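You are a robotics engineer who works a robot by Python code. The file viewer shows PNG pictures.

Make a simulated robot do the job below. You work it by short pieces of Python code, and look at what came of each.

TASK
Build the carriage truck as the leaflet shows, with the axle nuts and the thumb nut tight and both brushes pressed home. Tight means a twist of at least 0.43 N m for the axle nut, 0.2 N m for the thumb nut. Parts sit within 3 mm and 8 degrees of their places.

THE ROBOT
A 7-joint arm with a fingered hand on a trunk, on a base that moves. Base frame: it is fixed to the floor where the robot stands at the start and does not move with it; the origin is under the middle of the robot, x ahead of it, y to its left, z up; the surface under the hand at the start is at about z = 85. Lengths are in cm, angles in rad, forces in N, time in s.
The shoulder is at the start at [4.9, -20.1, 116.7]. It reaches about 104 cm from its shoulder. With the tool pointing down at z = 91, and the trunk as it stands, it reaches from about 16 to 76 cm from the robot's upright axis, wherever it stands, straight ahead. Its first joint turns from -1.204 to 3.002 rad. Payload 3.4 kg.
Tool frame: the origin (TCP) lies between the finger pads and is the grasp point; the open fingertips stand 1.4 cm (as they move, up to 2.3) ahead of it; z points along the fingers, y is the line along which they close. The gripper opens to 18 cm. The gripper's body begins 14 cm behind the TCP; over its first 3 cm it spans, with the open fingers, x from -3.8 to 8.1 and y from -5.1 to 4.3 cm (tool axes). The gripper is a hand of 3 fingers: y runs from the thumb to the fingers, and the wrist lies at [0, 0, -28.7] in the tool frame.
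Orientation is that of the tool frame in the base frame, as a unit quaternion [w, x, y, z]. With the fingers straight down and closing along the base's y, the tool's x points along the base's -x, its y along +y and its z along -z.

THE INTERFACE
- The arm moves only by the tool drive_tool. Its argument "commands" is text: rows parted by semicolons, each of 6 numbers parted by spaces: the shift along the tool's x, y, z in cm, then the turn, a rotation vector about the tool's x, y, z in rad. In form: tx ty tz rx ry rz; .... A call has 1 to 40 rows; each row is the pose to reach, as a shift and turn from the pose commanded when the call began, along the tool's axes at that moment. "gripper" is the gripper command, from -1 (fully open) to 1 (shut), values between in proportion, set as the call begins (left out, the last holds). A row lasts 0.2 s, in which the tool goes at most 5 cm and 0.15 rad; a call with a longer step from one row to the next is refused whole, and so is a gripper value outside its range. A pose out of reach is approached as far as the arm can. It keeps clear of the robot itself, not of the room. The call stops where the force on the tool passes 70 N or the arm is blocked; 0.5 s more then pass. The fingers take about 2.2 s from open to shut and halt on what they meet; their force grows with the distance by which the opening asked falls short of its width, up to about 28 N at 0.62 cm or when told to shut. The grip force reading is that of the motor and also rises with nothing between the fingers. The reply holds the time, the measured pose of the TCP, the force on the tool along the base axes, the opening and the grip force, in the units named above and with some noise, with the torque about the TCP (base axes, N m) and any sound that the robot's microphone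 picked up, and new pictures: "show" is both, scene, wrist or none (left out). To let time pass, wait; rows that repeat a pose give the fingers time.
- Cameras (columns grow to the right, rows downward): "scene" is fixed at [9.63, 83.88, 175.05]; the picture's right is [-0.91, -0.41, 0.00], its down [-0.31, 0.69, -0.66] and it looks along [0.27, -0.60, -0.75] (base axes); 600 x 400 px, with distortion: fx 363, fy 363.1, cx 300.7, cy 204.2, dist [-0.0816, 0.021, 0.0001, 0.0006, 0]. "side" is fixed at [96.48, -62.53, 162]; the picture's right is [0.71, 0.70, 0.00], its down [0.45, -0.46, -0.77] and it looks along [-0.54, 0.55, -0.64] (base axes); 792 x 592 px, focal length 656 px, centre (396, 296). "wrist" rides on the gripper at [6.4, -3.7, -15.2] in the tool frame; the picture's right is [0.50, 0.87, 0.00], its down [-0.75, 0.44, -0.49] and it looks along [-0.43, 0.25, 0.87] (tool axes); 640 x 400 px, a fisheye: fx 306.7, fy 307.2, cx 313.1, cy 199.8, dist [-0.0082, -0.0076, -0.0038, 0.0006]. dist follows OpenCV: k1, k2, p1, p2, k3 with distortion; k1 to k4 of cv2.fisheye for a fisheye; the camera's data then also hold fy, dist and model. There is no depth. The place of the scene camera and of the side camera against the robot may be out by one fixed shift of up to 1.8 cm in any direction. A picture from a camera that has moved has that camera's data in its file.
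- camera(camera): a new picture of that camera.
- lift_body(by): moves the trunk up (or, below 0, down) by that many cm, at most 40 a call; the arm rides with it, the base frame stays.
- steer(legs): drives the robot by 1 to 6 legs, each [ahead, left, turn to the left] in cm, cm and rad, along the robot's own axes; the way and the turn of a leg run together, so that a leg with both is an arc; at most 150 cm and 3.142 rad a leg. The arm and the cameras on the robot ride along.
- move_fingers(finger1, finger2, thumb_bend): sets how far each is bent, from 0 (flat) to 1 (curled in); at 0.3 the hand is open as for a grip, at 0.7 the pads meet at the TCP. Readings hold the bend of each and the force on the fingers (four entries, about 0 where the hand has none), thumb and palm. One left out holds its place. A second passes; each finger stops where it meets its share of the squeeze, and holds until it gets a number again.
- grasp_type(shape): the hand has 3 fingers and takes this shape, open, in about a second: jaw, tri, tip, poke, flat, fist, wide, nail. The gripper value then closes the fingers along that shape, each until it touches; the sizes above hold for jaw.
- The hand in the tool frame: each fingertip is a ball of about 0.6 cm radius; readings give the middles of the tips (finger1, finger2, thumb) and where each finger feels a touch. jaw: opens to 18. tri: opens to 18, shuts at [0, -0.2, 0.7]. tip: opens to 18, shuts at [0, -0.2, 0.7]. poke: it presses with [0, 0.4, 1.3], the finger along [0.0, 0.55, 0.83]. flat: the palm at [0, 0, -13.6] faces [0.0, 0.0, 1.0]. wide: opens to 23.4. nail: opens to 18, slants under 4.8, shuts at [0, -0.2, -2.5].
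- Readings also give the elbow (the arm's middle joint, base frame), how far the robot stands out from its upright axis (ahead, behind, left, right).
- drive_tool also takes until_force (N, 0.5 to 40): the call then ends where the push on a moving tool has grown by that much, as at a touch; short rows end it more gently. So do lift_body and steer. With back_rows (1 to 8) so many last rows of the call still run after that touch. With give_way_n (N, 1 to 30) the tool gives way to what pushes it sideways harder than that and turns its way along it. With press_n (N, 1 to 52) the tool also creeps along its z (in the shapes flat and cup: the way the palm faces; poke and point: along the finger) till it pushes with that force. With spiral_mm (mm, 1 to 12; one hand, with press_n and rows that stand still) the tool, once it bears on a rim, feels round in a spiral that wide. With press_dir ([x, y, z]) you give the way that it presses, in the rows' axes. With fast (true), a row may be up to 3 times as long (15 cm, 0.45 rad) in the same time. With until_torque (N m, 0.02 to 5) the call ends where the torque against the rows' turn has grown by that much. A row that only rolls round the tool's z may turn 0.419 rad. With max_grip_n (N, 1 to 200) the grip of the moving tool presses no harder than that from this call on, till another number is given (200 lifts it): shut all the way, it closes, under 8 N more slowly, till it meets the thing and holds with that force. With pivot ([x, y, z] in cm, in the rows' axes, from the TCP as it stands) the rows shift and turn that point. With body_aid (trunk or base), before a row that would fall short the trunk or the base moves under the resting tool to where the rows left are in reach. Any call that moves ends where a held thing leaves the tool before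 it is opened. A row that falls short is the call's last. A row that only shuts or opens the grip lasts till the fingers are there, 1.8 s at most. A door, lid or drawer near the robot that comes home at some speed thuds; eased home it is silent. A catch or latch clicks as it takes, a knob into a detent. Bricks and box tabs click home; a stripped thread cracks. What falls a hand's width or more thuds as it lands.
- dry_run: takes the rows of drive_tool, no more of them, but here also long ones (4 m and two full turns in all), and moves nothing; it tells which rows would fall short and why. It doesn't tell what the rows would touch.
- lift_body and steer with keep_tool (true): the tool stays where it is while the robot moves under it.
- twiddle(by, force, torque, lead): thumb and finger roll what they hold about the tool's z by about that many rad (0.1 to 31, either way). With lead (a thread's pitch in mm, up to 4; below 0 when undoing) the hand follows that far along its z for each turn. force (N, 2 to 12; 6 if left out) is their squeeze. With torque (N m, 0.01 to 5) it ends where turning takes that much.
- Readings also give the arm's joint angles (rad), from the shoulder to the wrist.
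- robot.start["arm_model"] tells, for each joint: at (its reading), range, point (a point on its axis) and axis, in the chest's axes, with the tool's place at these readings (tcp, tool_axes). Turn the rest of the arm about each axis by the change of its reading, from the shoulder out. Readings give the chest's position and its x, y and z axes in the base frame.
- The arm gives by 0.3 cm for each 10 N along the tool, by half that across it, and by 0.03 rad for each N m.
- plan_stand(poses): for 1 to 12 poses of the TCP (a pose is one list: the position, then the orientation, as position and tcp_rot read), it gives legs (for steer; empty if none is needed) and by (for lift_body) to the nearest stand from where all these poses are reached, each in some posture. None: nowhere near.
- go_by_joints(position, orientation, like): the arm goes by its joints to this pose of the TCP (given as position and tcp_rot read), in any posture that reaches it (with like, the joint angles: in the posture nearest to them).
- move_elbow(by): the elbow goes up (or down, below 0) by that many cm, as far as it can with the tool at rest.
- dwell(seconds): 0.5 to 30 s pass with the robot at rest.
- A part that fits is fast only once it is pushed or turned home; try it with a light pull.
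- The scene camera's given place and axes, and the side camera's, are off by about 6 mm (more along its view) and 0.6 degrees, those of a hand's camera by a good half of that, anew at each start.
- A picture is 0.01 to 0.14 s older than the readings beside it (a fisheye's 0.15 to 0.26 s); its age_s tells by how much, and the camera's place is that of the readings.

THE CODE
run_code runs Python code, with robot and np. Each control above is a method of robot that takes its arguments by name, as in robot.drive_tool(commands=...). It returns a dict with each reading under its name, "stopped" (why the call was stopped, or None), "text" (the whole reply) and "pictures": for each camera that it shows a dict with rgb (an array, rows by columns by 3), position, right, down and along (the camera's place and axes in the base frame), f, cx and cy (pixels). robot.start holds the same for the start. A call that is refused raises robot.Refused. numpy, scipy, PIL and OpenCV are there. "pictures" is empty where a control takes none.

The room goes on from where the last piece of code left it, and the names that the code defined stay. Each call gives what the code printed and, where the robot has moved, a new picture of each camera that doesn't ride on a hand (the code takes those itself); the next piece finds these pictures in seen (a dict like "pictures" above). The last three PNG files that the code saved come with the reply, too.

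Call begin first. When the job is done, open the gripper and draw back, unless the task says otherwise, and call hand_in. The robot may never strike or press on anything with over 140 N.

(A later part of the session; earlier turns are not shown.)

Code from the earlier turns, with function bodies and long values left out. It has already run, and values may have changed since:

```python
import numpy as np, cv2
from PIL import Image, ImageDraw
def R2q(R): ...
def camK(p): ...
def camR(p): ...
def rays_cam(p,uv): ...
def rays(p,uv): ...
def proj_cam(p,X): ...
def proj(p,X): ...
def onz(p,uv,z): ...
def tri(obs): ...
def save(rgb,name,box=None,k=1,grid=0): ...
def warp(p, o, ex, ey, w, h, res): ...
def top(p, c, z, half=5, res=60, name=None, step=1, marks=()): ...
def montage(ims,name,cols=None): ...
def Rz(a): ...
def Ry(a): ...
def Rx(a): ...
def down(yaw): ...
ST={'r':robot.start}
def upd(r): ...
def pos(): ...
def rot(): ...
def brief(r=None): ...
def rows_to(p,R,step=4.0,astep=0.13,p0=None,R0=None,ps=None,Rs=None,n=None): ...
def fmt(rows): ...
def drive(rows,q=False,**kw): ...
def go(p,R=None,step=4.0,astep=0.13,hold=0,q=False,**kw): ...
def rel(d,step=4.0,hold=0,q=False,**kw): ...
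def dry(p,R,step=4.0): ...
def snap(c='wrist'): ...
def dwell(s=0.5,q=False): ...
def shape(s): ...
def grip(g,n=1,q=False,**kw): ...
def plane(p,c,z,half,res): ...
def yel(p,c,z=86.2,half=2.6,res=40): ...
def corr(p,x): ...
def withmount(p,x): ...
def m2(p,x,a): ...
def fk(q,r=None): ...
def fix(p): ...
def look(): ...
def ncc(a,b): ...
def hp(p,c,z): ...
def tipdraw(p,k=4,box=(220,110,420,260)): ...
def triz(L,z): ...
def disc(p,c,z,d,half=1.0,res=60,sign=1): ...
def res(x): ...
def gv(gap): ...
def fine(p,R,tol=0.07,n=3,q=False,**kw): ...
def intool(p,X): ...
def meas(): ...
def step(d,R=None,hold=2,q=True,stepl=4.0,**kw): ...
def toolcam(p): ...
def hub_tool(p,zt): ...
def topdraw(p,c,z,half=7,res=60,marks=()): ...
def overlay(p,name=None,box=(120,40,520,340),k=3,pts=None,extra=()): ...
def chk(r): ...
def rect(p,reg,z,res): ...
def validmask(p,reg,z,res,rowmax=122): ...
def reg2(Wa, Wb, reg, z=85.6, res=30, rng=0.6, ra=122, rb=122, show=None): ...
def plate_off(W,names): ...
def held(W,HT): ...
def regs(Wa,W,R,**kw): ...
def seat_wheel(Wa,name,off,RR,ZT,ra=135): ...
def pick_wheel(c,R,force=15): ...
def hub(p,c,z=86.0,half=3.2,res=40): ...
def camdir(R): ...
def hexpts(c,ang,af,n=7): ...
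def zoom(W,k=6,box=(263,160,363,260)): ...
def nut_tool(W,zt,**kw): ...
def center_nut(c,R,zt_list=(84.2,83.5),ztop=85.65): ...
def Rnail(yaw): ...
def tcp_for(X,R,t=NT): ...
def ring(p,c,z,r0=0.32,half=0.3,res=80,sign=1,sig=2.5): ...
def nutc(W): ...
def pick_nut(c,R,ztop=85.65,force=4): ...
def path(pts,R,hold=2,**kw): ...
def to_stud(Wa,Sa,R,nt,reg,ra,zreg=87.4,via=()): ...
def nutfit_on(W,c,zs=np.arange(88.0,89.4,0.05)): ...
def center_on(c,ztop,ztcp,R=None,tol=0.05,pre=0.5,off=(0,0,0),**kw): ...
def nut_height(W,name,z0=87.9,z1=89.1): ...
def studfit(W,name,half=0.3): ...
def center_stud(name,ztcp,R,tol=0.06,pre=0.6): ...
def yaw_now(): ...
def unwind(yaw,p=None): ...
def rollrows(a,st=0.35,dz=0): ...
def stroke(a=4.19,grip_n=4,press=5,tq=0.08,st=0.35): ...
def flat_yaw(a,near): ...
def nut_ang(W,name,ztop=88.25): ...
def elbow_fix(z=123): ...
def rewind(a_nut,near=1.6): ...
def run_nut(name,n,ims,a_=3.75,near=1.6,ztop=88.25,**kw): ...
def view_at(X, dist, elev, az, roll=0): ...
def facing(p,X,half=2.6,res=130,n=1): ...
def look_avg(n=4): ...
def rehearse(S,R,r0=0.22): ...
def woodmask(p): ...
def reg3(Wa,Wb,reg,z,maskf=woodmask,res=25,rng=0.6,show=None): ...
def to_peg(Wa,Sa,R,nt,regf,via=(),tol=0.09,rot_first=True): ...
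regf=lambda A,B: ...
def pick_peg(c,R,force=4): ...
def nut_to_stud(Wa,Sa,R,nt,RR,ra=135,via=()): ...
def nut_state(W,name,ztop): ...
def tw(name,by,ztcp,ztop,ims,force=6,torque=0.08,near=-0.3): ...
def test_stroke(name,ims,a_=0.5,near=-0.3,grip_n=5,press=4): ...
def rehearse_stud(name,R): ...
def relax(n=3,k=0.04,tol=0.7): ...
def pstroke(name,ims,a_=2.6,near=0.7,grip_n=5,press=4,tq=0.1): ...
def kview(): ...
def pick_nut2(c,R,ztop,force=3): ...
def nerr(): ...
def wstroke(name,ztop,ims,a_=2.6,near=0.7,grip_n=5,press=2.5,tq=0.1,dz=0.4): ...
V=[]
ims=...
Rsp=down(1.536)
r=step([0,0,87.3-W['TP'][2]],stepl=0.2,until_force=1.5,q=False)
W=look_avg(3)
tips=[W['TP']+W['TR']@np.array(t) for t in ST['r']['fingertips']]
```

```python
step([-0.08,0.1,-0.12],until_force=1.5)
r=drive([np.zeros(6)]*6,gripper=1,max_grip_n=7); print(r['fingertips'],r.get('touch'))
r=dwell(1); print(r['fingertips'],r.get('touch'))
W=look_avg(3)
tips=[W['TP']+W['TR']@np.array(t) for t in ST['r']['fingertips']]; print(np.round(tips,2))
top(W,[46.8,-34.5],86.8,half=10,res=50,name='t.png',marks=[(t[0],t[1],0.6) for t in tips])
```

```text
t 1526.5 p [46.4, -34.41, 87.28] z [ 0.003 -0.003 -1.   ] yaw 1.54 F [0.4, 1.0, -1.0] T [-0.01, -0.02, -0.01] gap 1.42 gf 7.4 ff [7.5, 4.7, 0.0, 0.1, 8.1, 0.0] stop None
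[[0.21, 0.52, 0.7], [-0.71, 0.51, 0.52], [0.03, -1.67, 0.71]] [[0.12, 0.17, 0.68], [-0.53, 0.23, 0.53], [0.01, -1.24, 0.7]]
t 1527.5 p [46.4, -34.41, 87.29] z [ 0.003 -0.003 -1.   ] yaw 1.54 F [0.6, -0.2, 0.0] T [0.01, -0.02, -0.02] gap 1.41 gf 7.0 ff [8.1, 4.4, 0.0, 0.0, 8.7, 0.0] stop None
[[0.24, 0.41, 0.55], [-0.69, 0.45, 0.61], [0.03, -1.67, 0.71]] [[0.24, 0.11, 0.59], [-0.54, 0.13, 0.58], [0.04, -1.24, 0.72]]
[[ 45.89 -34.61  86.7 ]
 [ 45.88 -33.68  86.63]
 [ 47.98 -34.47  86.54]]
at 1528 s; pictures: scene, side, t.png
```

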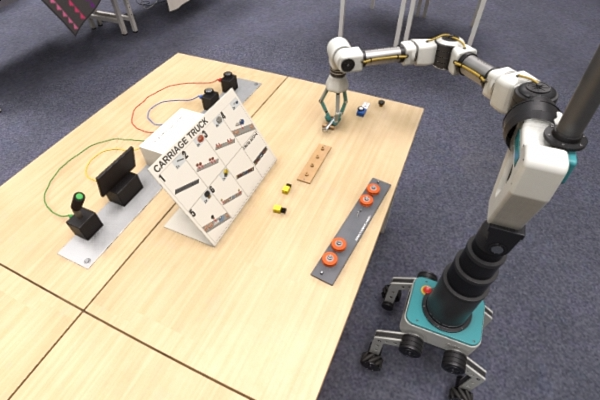

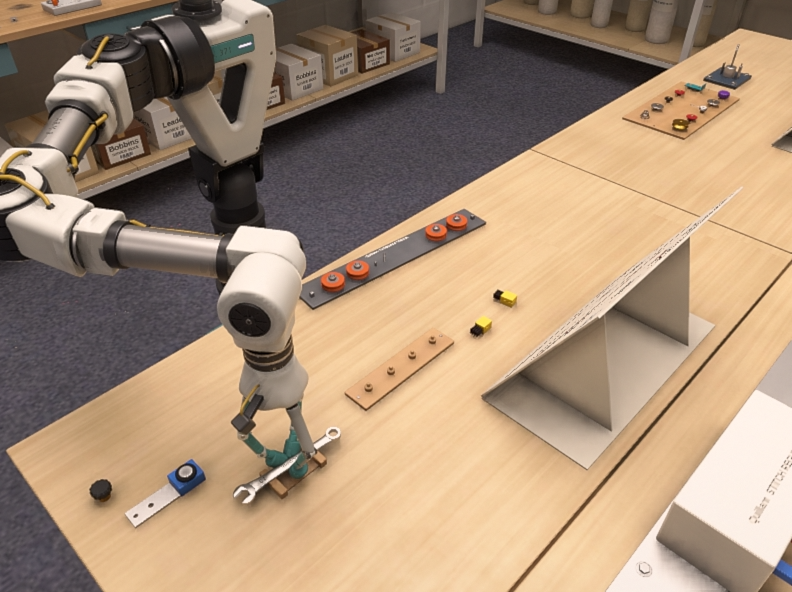

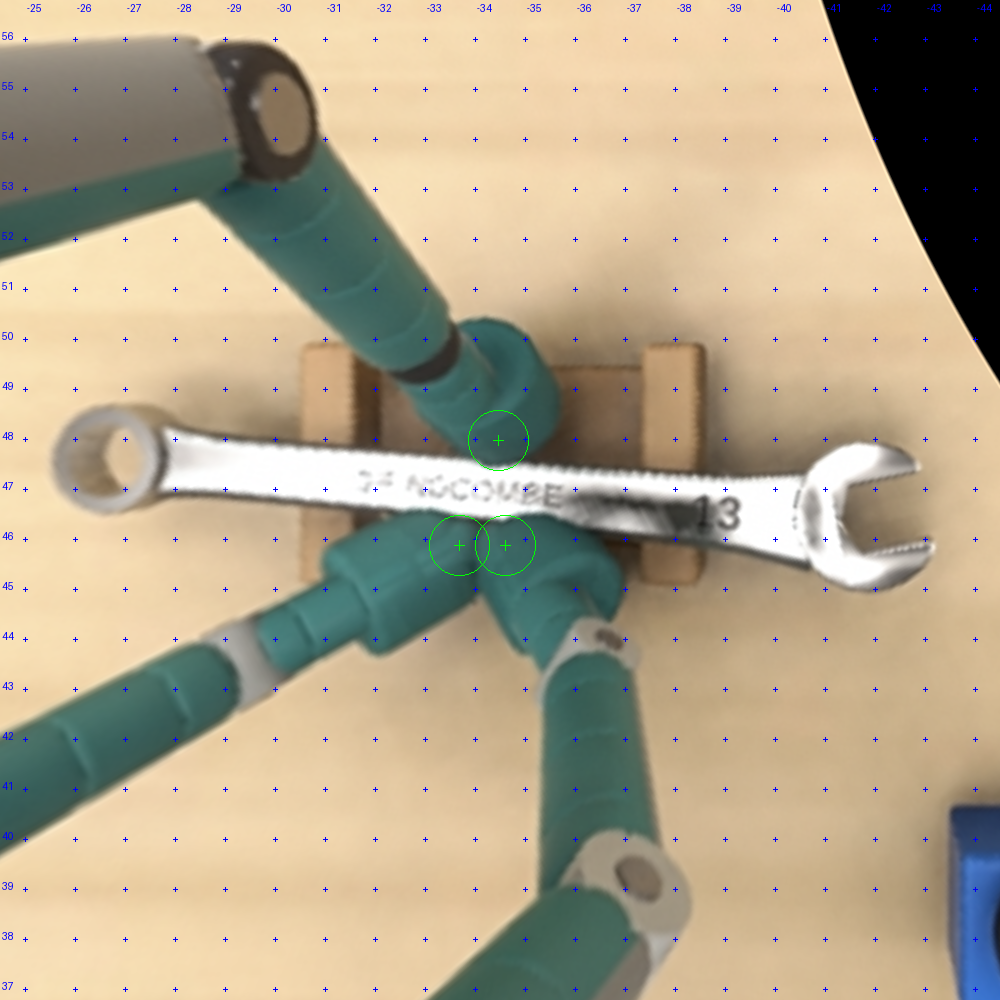

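```python
SP_HOME=dict(tcp=pos().copy(),yaw=yaw_now())
step([0,0,0.2],stepl=0.1); step([-1.0,0,0],down(1.575),stepl=0.3)
r=step([0,0,-0.25],stepl=0.08,until_force=1.0,q=False)
grip(0.63,q=True,max_grip_n=7)
W=look_avg(3); print(ST['r']['fingertips'],ST['r']['finger forces'])
tips=[W['TP']+W['TR']@np.array(t) for t in ST['r']['fingertips']]; print(np.round(tips,2),W['TP'])
top(W,[46.8,-34.5],86.8,half=10,res=50,name='t.png',marks=[(t[0],t[1],0.6) for t in tips])
```

```text
t 1531.1 p [45.36, -34.3, 87.28] z [ 0.003 -0.003 -1.   ] yaw 1.576 F [0.1, -0.8, 0.2] T [-0.02, 0.0, 0.01] gap 1.38 gf 7.2 ff [7.8, 3.8, 0.1, 0.0, 9.3, 0.0] stop None
[[1.9, 1.16, 0.68], [-1.98, 1.16, 0.69], [-0.02, -2.35, 0.75]] [0.0, 0.1, 0.0, 0.0, 0.0, 0.0]
[[ 44.13 -36.2   86.62]
 [ 44.1  -32.32  86.6 ]
 [ 47.62 -34.25  86.55]] [ 45.273 -34.287  87.298]
at 1533 s; pictures: scene, side, t.png
```

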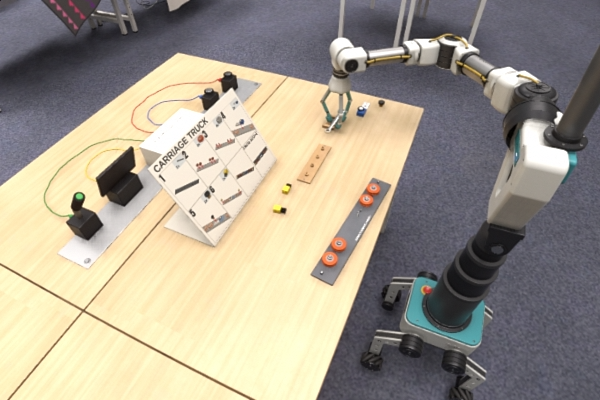

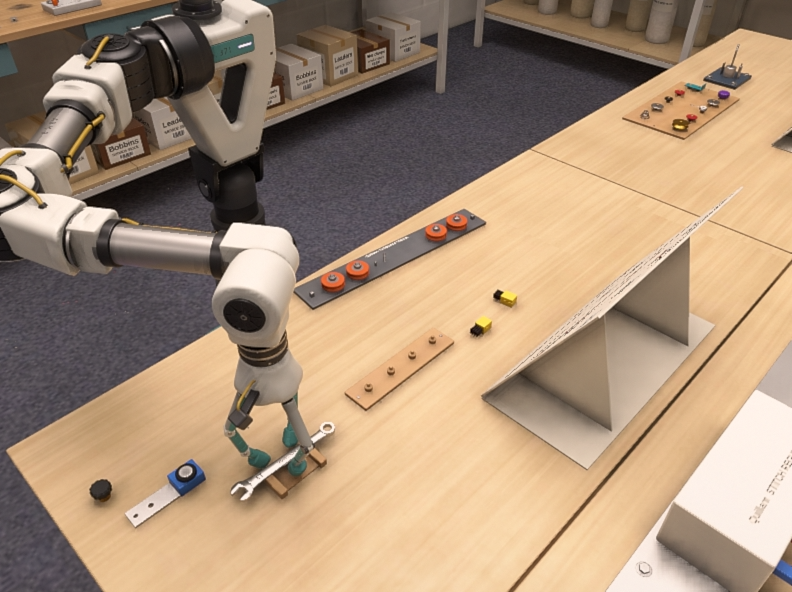

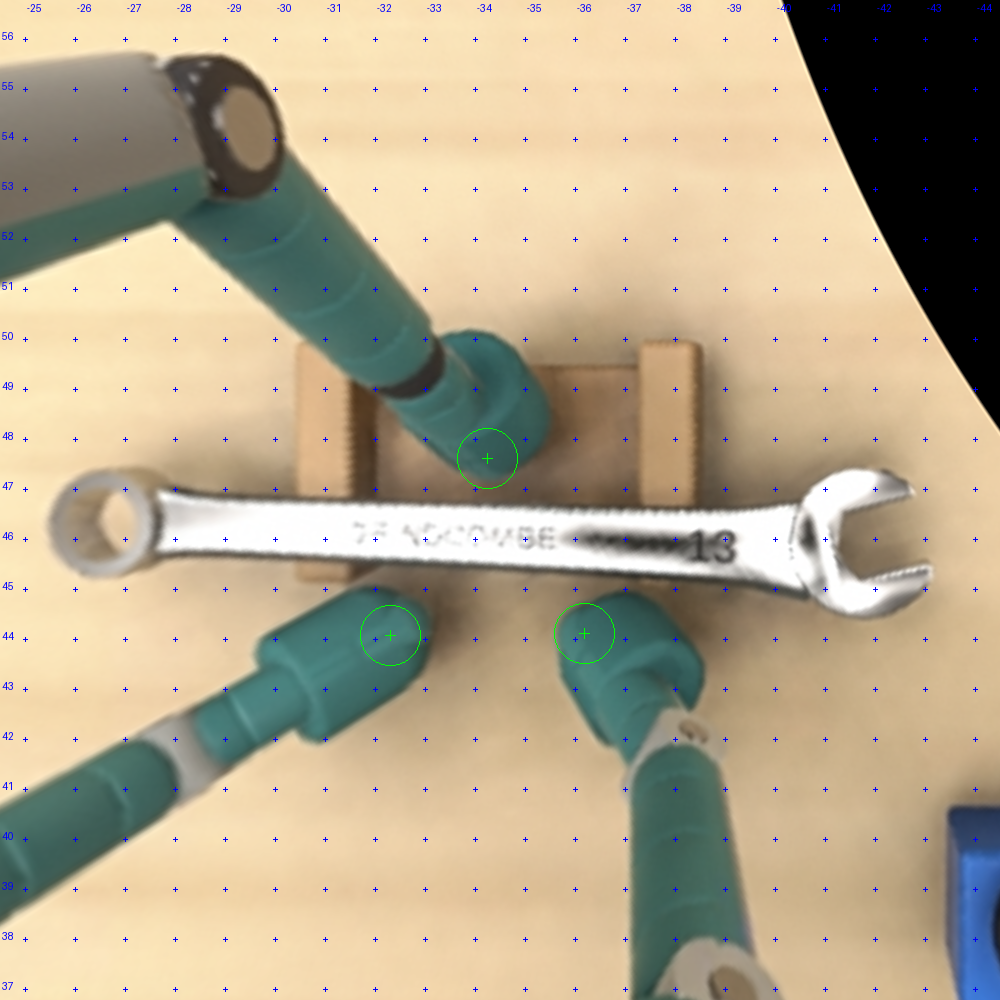

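```python
r=step([0.65,0,-0.03],down(1.54),stepl=0.15,until_force=1.5,q=False); print(r.get('touch'))
r=drive([np.zeros(6)]*6,gripper=1,max_grip_n=7); print(r['fingertips'],r.get('touch'))
r=dwell(1); print(r['fingertips'],r.get('touch'))
W=look_avg(3)
tips=[W['TP']+W['TR']@np.array(t) for t in ST['r']['fingertips']]; print(np.round(tips,2),W['TP'])
top(W,[46.8,-34.5],86.8,half=10,res=50,name='t.png',marks=[(t[0],t[1],0.6) for t in tips])
```

```text
t 1534.1 p [45.95, -34.3, 87.27] z [-0.001  0.001 -1.   ] yaw 1.543 F [-0.6, -0.2, -0.5] T [0.04, 0.01, -0.02] gap 3.4 gf 0.0 ff [0.1, 0.1, 0.1, 0.1, 0.0, 0.0] stop None
None
t 1536.2 p [45.96, -34.31, 87.24] z [-0.001  0.001 -1.   ] yaw 1.543 F [-0.5, -0.5, 0.2] T [0.04, 0.03, 0.04] gap 1.1 gf 7.0 ff [0.0, 0.1, 0.1, 0.0, 2.5, 0.0] stop None
[[0.16, -0.03, 0.56], [-0.66, 0.32, 0.45], [0.0, -0.95, 0.48]] [None, None, [0.06, -0.73, 0.02]]
t 1537.2 p [45.96, -34.3, 87.25] z [-0.001  0.001 -1.   ] yaw 1.543 F [0.2, 0.1, 0.4] T [0.0, 0.0, 0.02] gap 0.96 gf 7.4 ff [0.1, 0.0, 0.1, 0.0, 2.3, 0.0] stop None
[[0.1, -0.09, 0.46], [-0.72, 0.22, 0.51], [-0.03, -0.8, 0.52]] [None, None, [0.15, -0.65, -0.05]]
[[ 46.02 -34.38  86.76]
 [ 45.73 -33.55  86.71]
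 [ 46.73 -34.27  86.69]] [ 45.932 -34.272  87.216]
at 1537 s; pictures: scene, side, t.png
```

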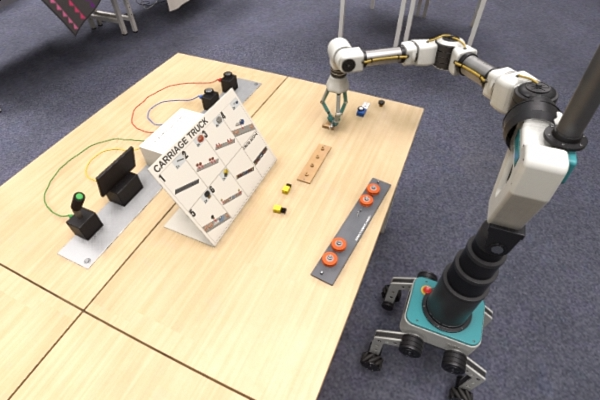

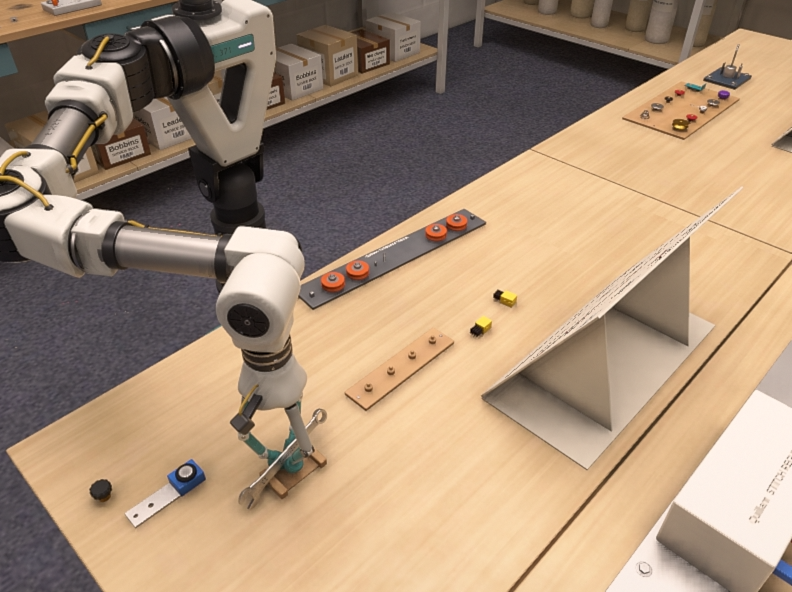

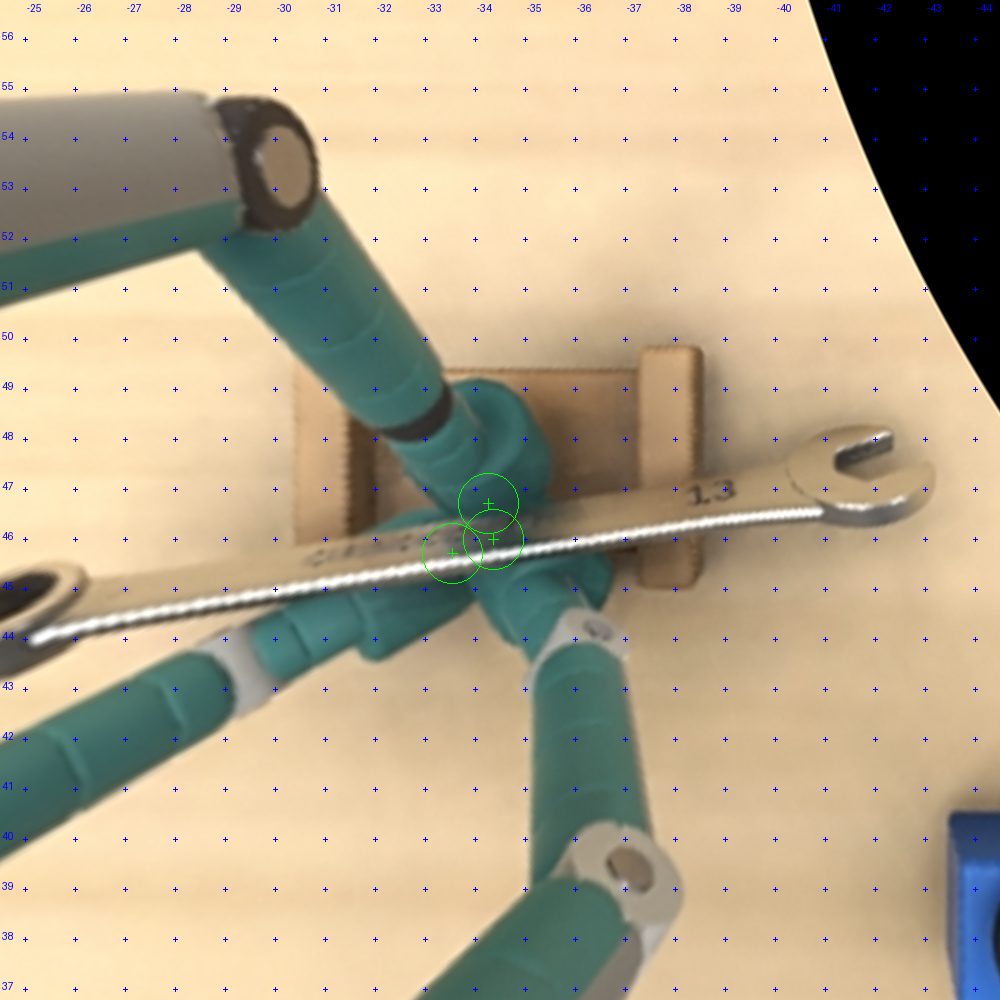

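```python
s=snap('side'); save(s['rgb'],'s.png',box=(220,385,350,525),k=7)
W=look_avg(2); save(W['rgb'],'w.png',box=(180,40,460,330),k=3)
```

```text
at 1537 s; pictures: s.png, w.png
```

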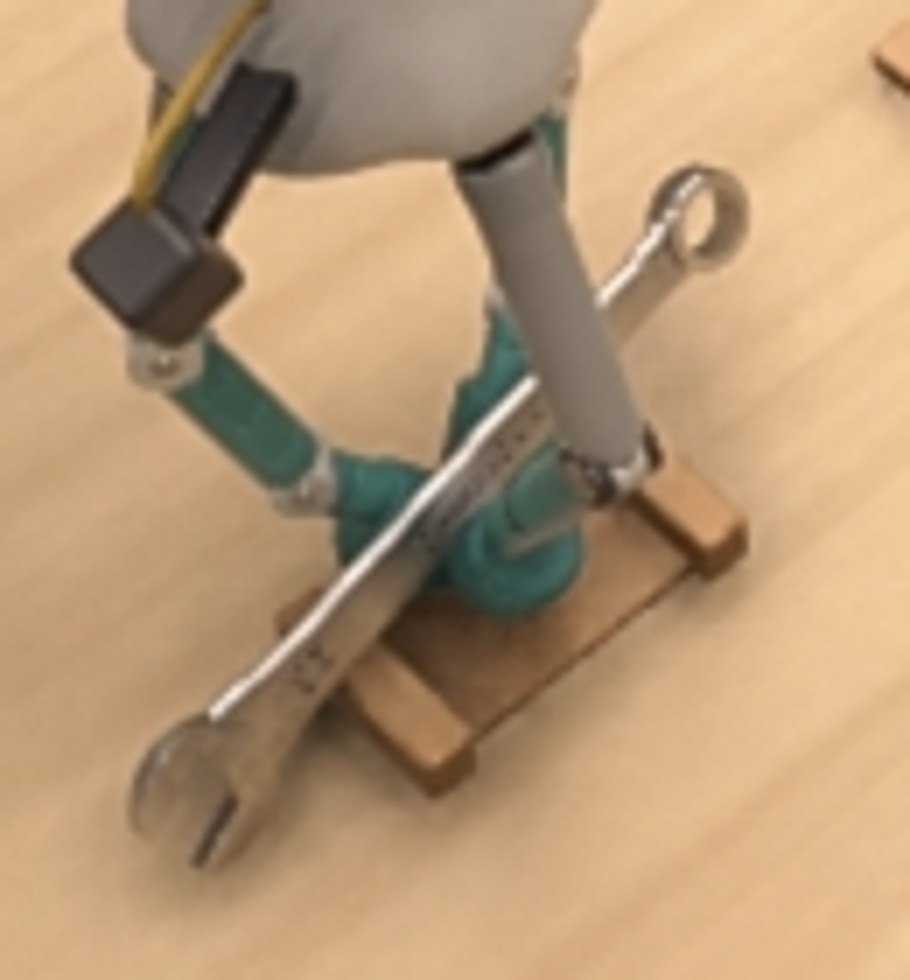

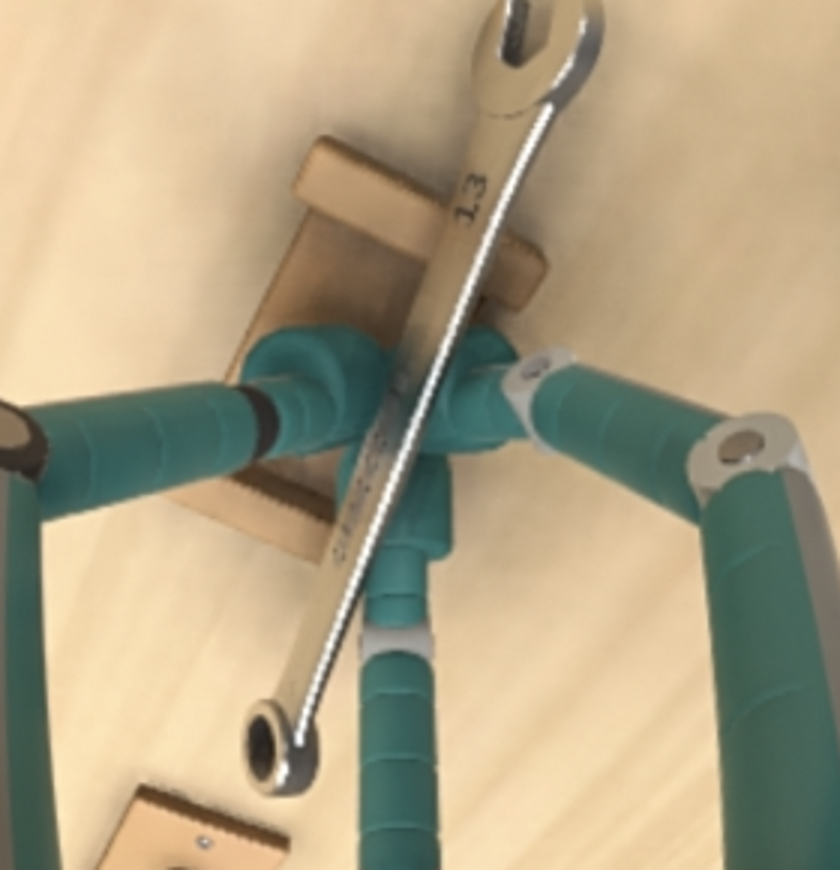

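```python
r=step([0.6,0,0],down(1.47),stepl=0.06,until_force=2,q=False)
ims=[]
def sv(box=(220,385,350,525),k=3):
    s=snap('side'); return Image.fromarray(s['rgb']).crop(box).resize(((box[2]-box[0])*k,(box[3]-box[1])*k),Image.BICUBIC)
ims.append(sv())
for g in (0.84,0.79,0.745):
    r=grip(g,n=3,q=True); print(r['fingertips'],r['finger forces']); ims.append(sv())
montage(ims,'m.png',4)
W=look_avg(2); top(W,[46.8,-34.5],86.8,half=10,res=50,name='t.png')
```

```text
t 1540.3 p [46.6, -34.17, 87.15] z [ 0.003  0.003 -1.   ] yaw 1.469 F [0.3, 0.9, 0.6] T [0.02, 0.01, 0.0] gap 0.31 gf 7.0 ff [0.0, 0.0, 0.0, 0.0, 2.0, 0.0] stop None
[[0.5, 0.15, 0.55], [-0.58, 0.29, 0.54], [0.02, -1.2, 0.6]] [0.0, 0.0, 0.1, 0.1, 0.3, 0.0]
[[1.35, 0.83, 0.7], [-1.35, 0.84, 0.83], [0.05, -1.65, 0.8]] [0.3, 0.1, 0.1, 0.0, 0.1, 0.1]
[[1.46, 0.95, 0.7], [-1.5, 0.88, 0.84], [-0.08, -1.84, 0.8]] [0.0, 0.0, 0.0, 0.0, 0.1, 0.0]
at 1544 s; pictures: scene, side, m.png, t.png
```

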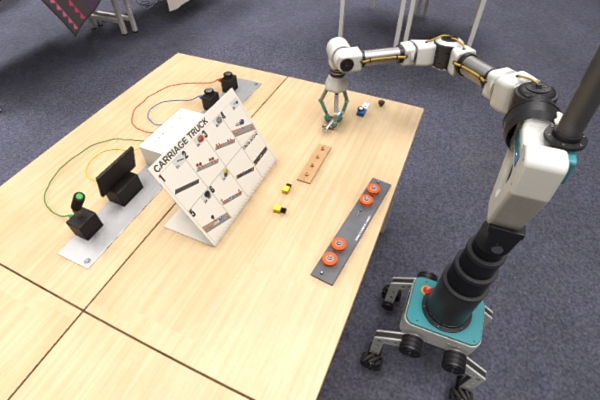

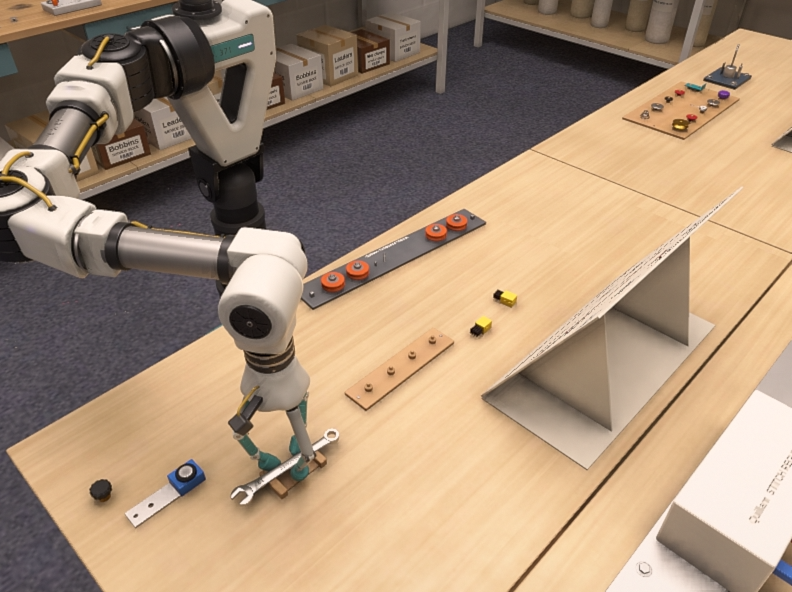

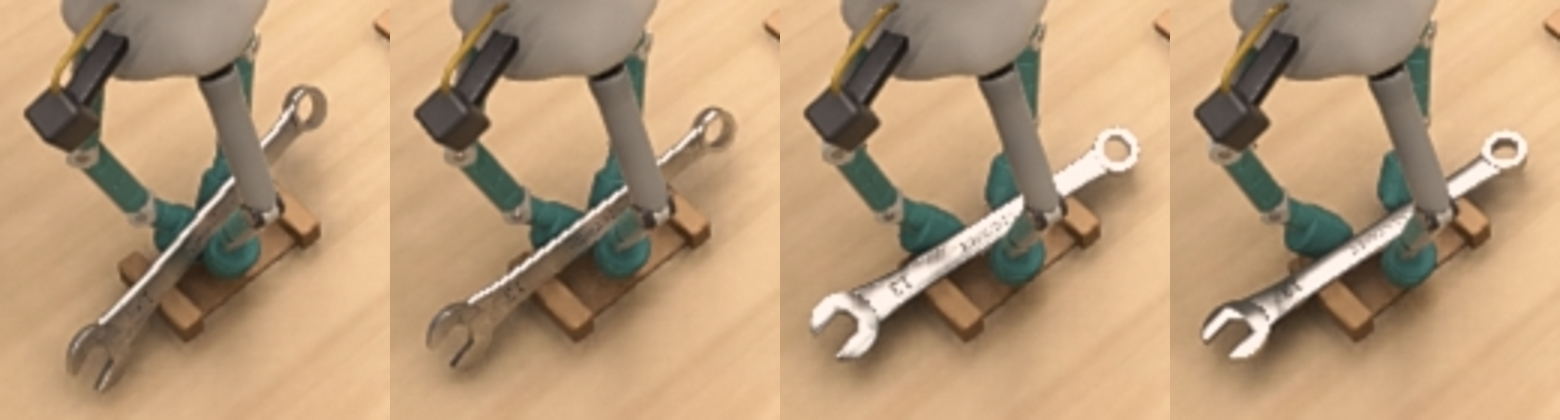

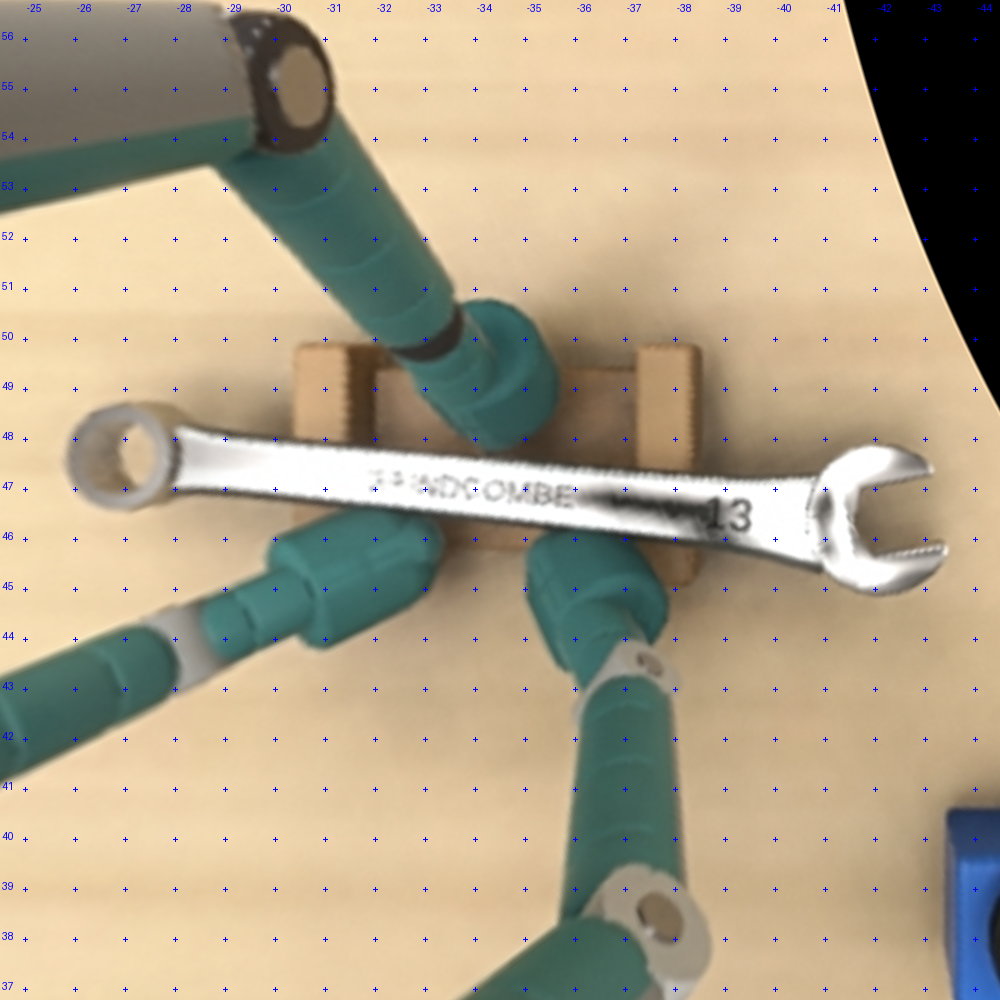

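```python
step([-0.2,0,0],stepl=0.1); grip(0.68,q=True); r=step([0,0,2.0],stepl=0.25,until_force=1.5,q=False)
s1=sv()
grip(0.9,q=True,max_grip_n=7)
def probe(xy,z0,dz=1.2,R=None):
    go([xy[0],xy[1],z0+1.0],R if R is not None else rot(),q=True,step=2); go([xy[0],xy[1],z0],rot(),hold=1,q=True)
    r=step([0,0,-dz],stepl=0.05,until_force=1.0,q=True)
    r=dwell(0.6,q=True); W=look()
    print('probe',xy,'TP',W['TP'],r['position'],r['mean force'],r['finger forces'],r.get('touch'),r['fingertips'])
    step([0,0,0.6]); return W
probe((46.9,-35.5),88.8,R=down(1.49))
probe((49.0,-37.75),88.5)
step([0,0,1]); montage([s1,sv()],'m.png')
```

```text
t 1548.0 p [46.28, -34.22, 89.06] z [ 0.003  0.003 -1.   ] yaw 1.469 F [-0.8, -0.3, -0.1] T [-0.02, 0.03, -0.04] gap 2.76 gf 0.0 ff [0.0, 0.0, 0.0, 0.0, 0.0, 0.0] stop None
probe (46.9, -35.5) TP [ 47.151 -35.485  88.349] [47.17, -35.44, 88.4] [-0.09, -0.28, 0.32] [0.0, 0.0, 0.0, 0.0, 0.0, 0.1] None [[0.92, 0.49, 0.71], [-0.99, 0.48, 0.74], [0.01, -1.14, 0.83]]
probe (49.0, -37.75) TP [ 49.066 -37.773  87.72 ] [49.13, -37.8, 87.65] [0.26, -0.01, 0.33] [0.0, 0.1, 0.1, 0.0, 0.2, 0.0] None [[0.9, 0.59, 0.66], [-0.99, 0.48, 0.74], [-0.01, -1.21, 0.73]]
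at 1564 s; pictures: scene, side, m.png
```

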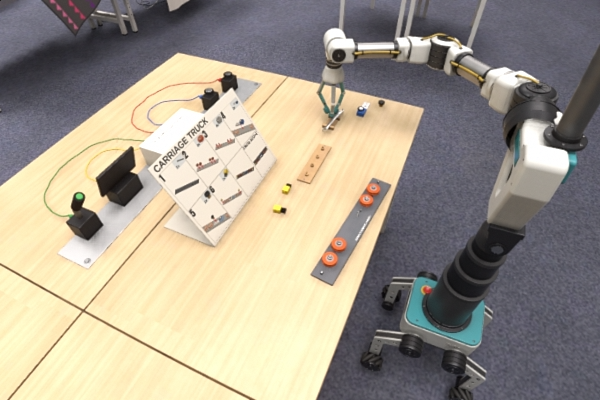

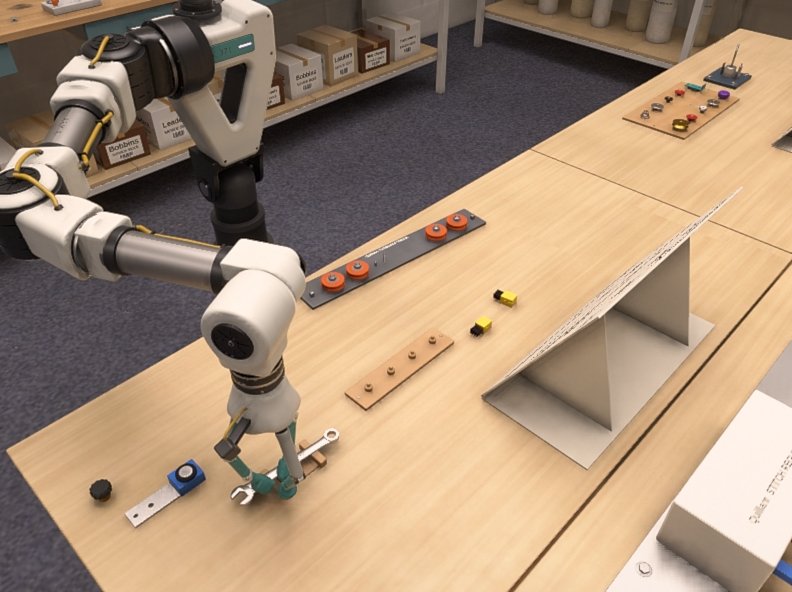

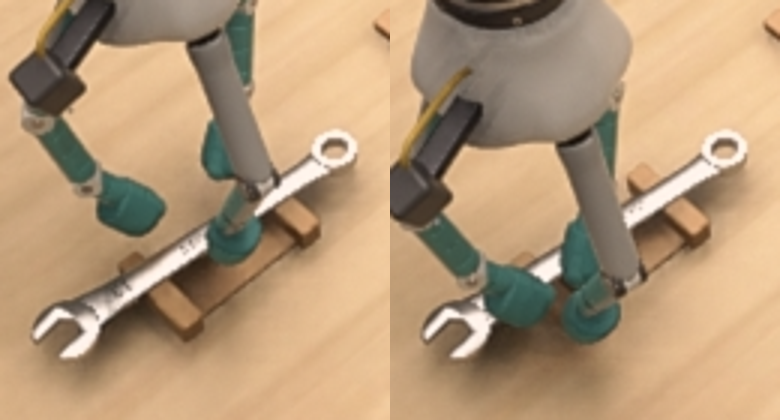

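```python
def probe(xy,z0,R=None,n=8):
    go([xy[0],xy[1],max(pos()[2],z0+0.5)],R if R is not None else rot(),q=True,step=2); go([xy[0],xy[1],z0],rot(),hold=1,q=True)
    r=drive([np.zeros(6)]*n,press_n=2.5,q=True)
    L=[]
    for i in range(3):
        W=look(); r=dwell(0.5,q=True)
        L.append([W['TP'][2],r['position'][2]])
        print(r['mean force'],r['finger forces'],[None if t is None else (W['TP']+W['TR']@np.array(t)).round(2).tolist() for t in (r.get('touch') or [])])
    print('TCP z',np.mean(L,0)); step([0,0,0.7],stepl=0.3)
probe((47.6,-34.6),88.6,R=down(1.49))
```

```text
[-0.29, -0.29, 3.3] [2.7, 0.1, 0.0, 0.0, 0.0, 0.1] [[46.79, -35.49, 86.85], None, None]
[-0.38, 0.09, 2.36] [1.5, 0.9, 0.1, 0.0, 0.0, 0.0] [[46.85, -35.65, 86.78], [47.03, -33.82, 86.86], None]
[-0.03, -0.16, 2.57] [0.3, 2.5, 0.0, 0.0, 0.0, 0.0] [None, [46.99, -33.81, 86.93], None]
TCP z [88.243 88.23 ]
at 1570 s; pictures: scene, side
```

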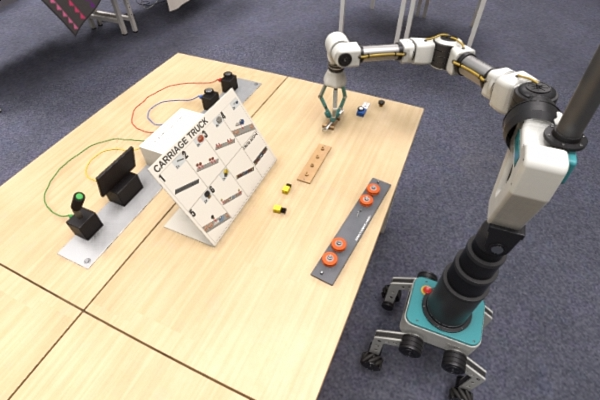

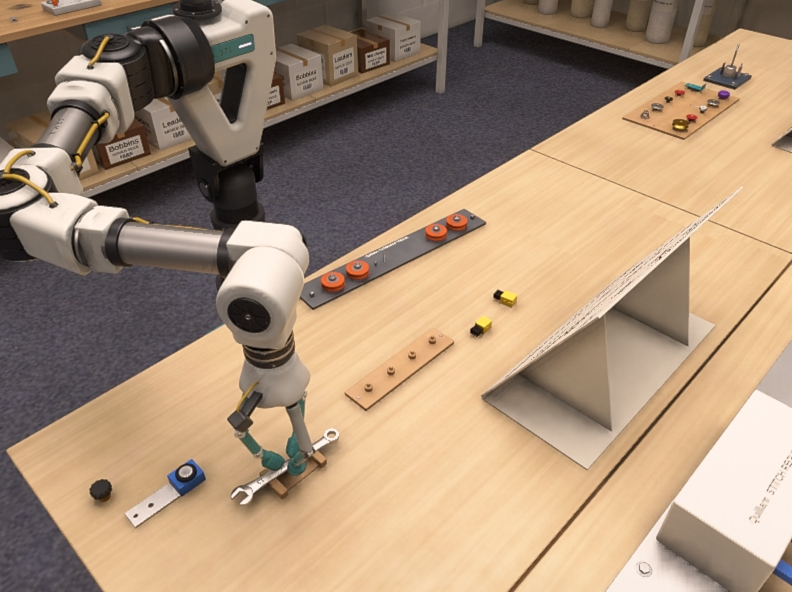

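```python
step([0,0,0.8]); grip(0.69,q=True,max_grip_n=15); Rsp=down(1.485)
go([46.5,-34.25,89.0],Rsp,hold=2,q=True)
def spview(name='t.png'):
    W=look_avg(3)
    tips=[W['TP']+W['TR']@np.array(t) for t in ST['r']['fingertips']]; print(np.round(tips,2).tolist(),W['TP'],ST['r']['bend'])
    top(W,[46.8,-34.5],86.85,half=10,res=50,name=name,marks=[(t[0],t[1],0.6) for t in tips]); return W
def tpmean(n=4): return np.mean([look()['TP'] for i in range(n)],0)
p=tpmean(); print(p)
r=step([46.5-p[0],-34.25-p[1],87.45-p[2]],stepl=0.2,until_force=2,q=False); print(r.get('touch'))
p=tpmean(); print(p)
W=spview()
```

```text
[ 46.377 -34.073  88.975]
t 1574.0 p [46.83, -34.32, 87.38] z [ 0.     0.006 -1.   ] yaw 1.487 F [-0.2, 1.4, 0.0] T [-0.01, 0.02, 0.01] gap 2.95 gf 0.1 ff [0.3, 0.0, 0.0, 0.1, 0.1, 0.1] stop None
None
[ 46.791 -34.262  87.384]
[[45.57, -35.97, 86.68], [45.99, -32.39, 86.72], [48.76, -34.38, 86.69]] [ 46.791 -34.262  87.384] [0.64, 0.64, 0.63]
at 1574 s; pictures: scene, side, t.png
```

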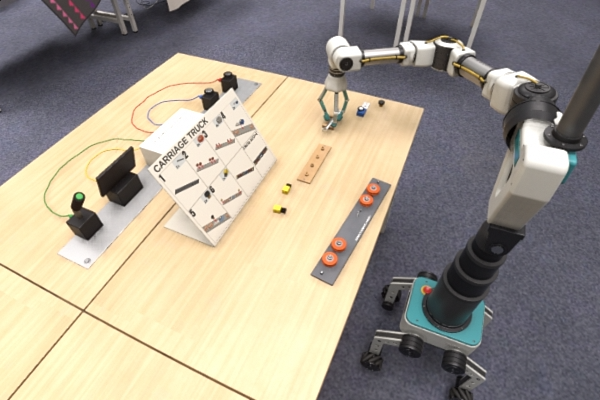

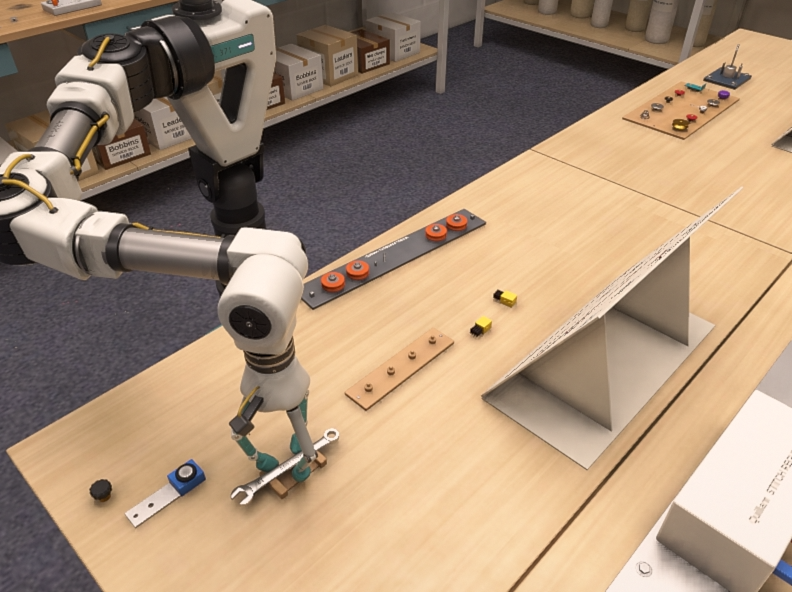

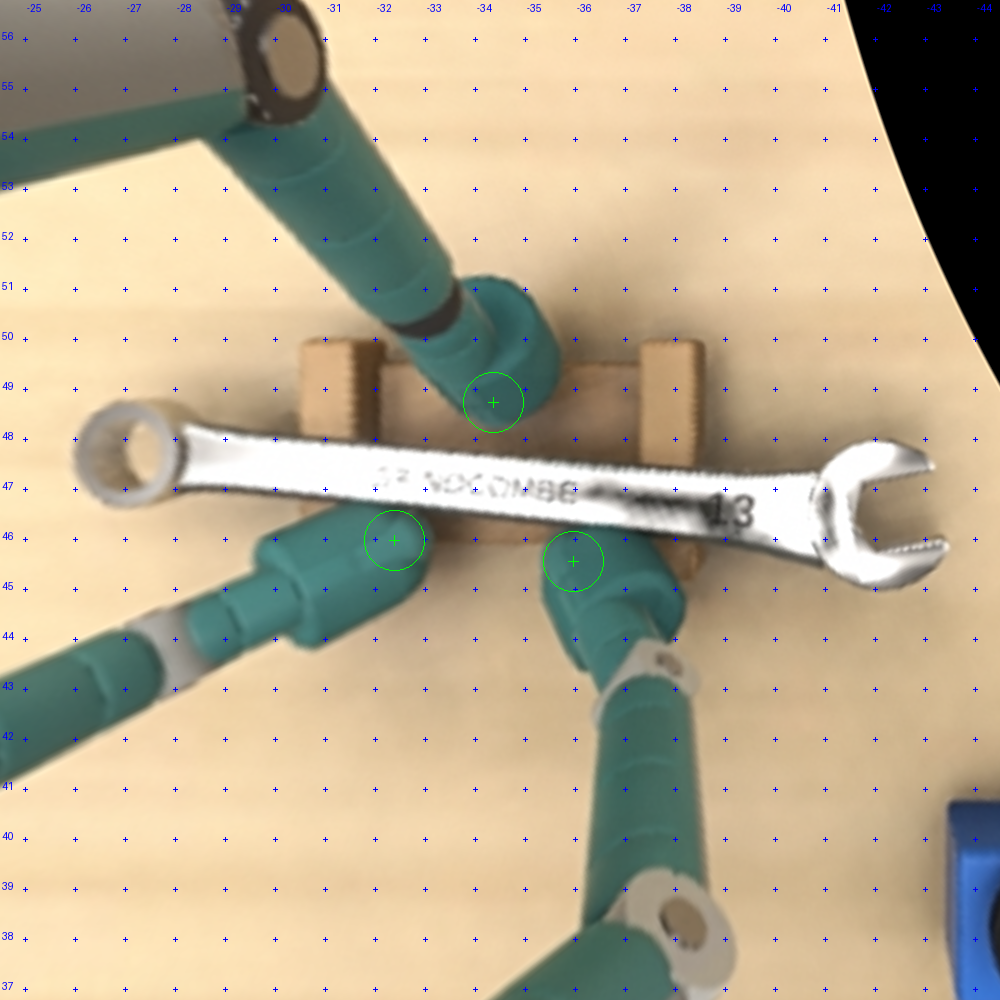

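```python
for b in (0.66,0.675):
    r=upd(robot.move_fingers(thumb_bend=b)); print(r['fingertips'],r['finger forces'],r.get('touch'),r['bend'],r['finger_force'])
W=spview()
```

```text
[[1.81, 1.07, 0.69], [-1.79, 0.96, 0.67], [-0.04, -1.62, 0.72]] [0.2, 0.0, 0.1, 0.0, 0.0, 0.0] None [0.64, 0.64, 0.65] 0.3
[[1.81, 1.07, 0.69], [-1.77, 1.09, 0.66], [0.02, -1.27, 0.55]] [0.5, 0.4, 0.1, 0.0, 0.7, 0.1] [[1.82, 0.68, 0.77], [-1.77, 0.51, 0.69], [0.0, -0.85, 0.58]] [0.64, 0.63, 0.66] 1.1
[[45.57, -35.98, 86.65], [45.85, -32.41, 86.7], [48.05, -34.4, 86.8]] [ 46.784 -34.272  87.354] [0.64, 0.63, 0.66]
at 1576 s; pictures: scene, side, t.png
```

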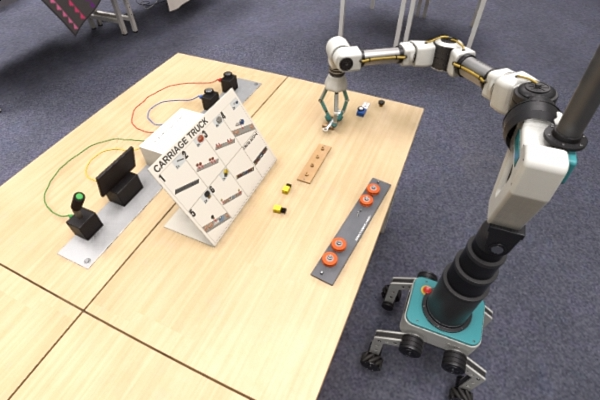

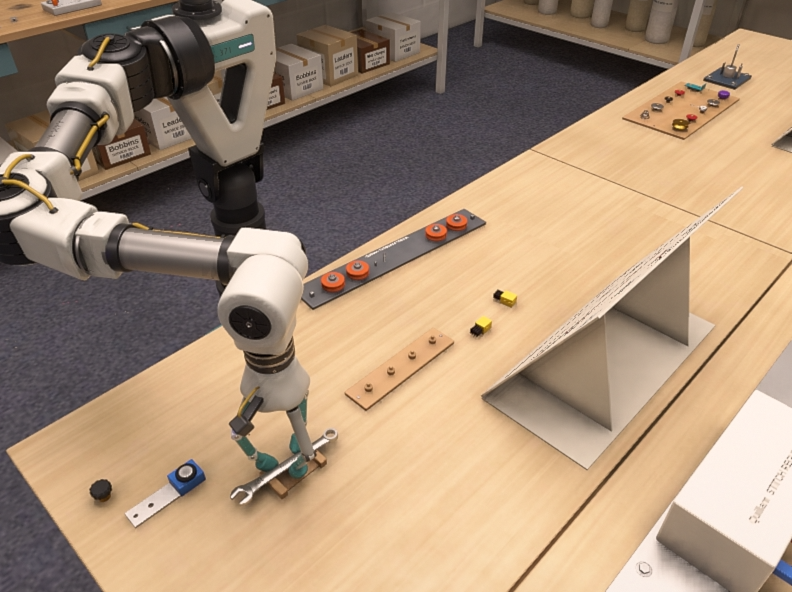

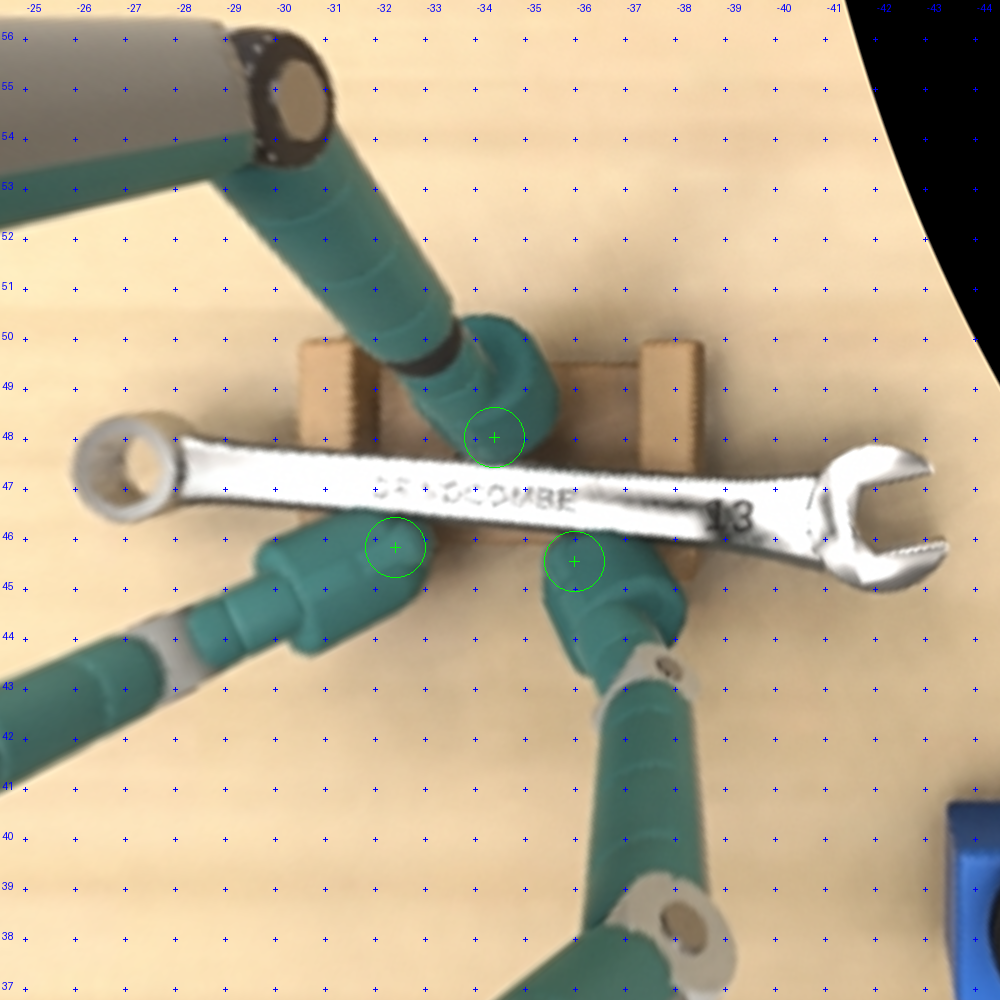

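```python
ims=[]
for b in (0.685,0.70,0.72):
    r=upd(robot.move_fingers(thumb_bend=b)); print(r['fingertips'],r['finger forces'],r.get('touch'),r['bend'],r['finger_force'])
    ims.append(sv())
montage(ims,'m.png')
W=spview()
```

```text
[[1.88, 1.2, 0.64], [-1.76, 1.21, 0.69], [0.03, -1.2, 0.87]] [1.0, 1.1, 0.0, 0.0, 2.4, 0.0] [[1.76, 0.71, 0.86], [-1.8, 0.6, 0.72], [-0.04, -0.71, 0.9]] [0.63, 0.63, 0.7] 2.4
[[1.8, 1.63, 0.82], [-1.82, 1.57, 0.82], [-0.06, -0.58, 0.82]] [3.4, 3.4, 0.1, 0.0, 7.2, 0.1] [[1.85, 1.17, 0.78], [-1.79, 1.11, 0.72], [0.0, -0.19, 0.72]] [0.62, 0.62, 0.7] 6.9
[[1.77, 1.73, 0.79], [-1.8, 1.69, 0.81], [0.03, -0.38, 0.61]] [4.5, 4.7, 0.0, 0.1, 9.4, 0.0] [[1.73, 1.27, 0.7], [-1.78, 1.36, 0.73], [0.05, -0.08, 0.51]] [0.62, 0.62, 0.72] 9.5
[[44.92, -35.89, 86.55], [45.26, -32.33, 86.55], [47.17, -34.33, 86.74]] [ 46.795 -34.272  87.354] [0.62, 0.62, 0.72]
at 1580 s; pictures: scene, side, m.png, t.png
```

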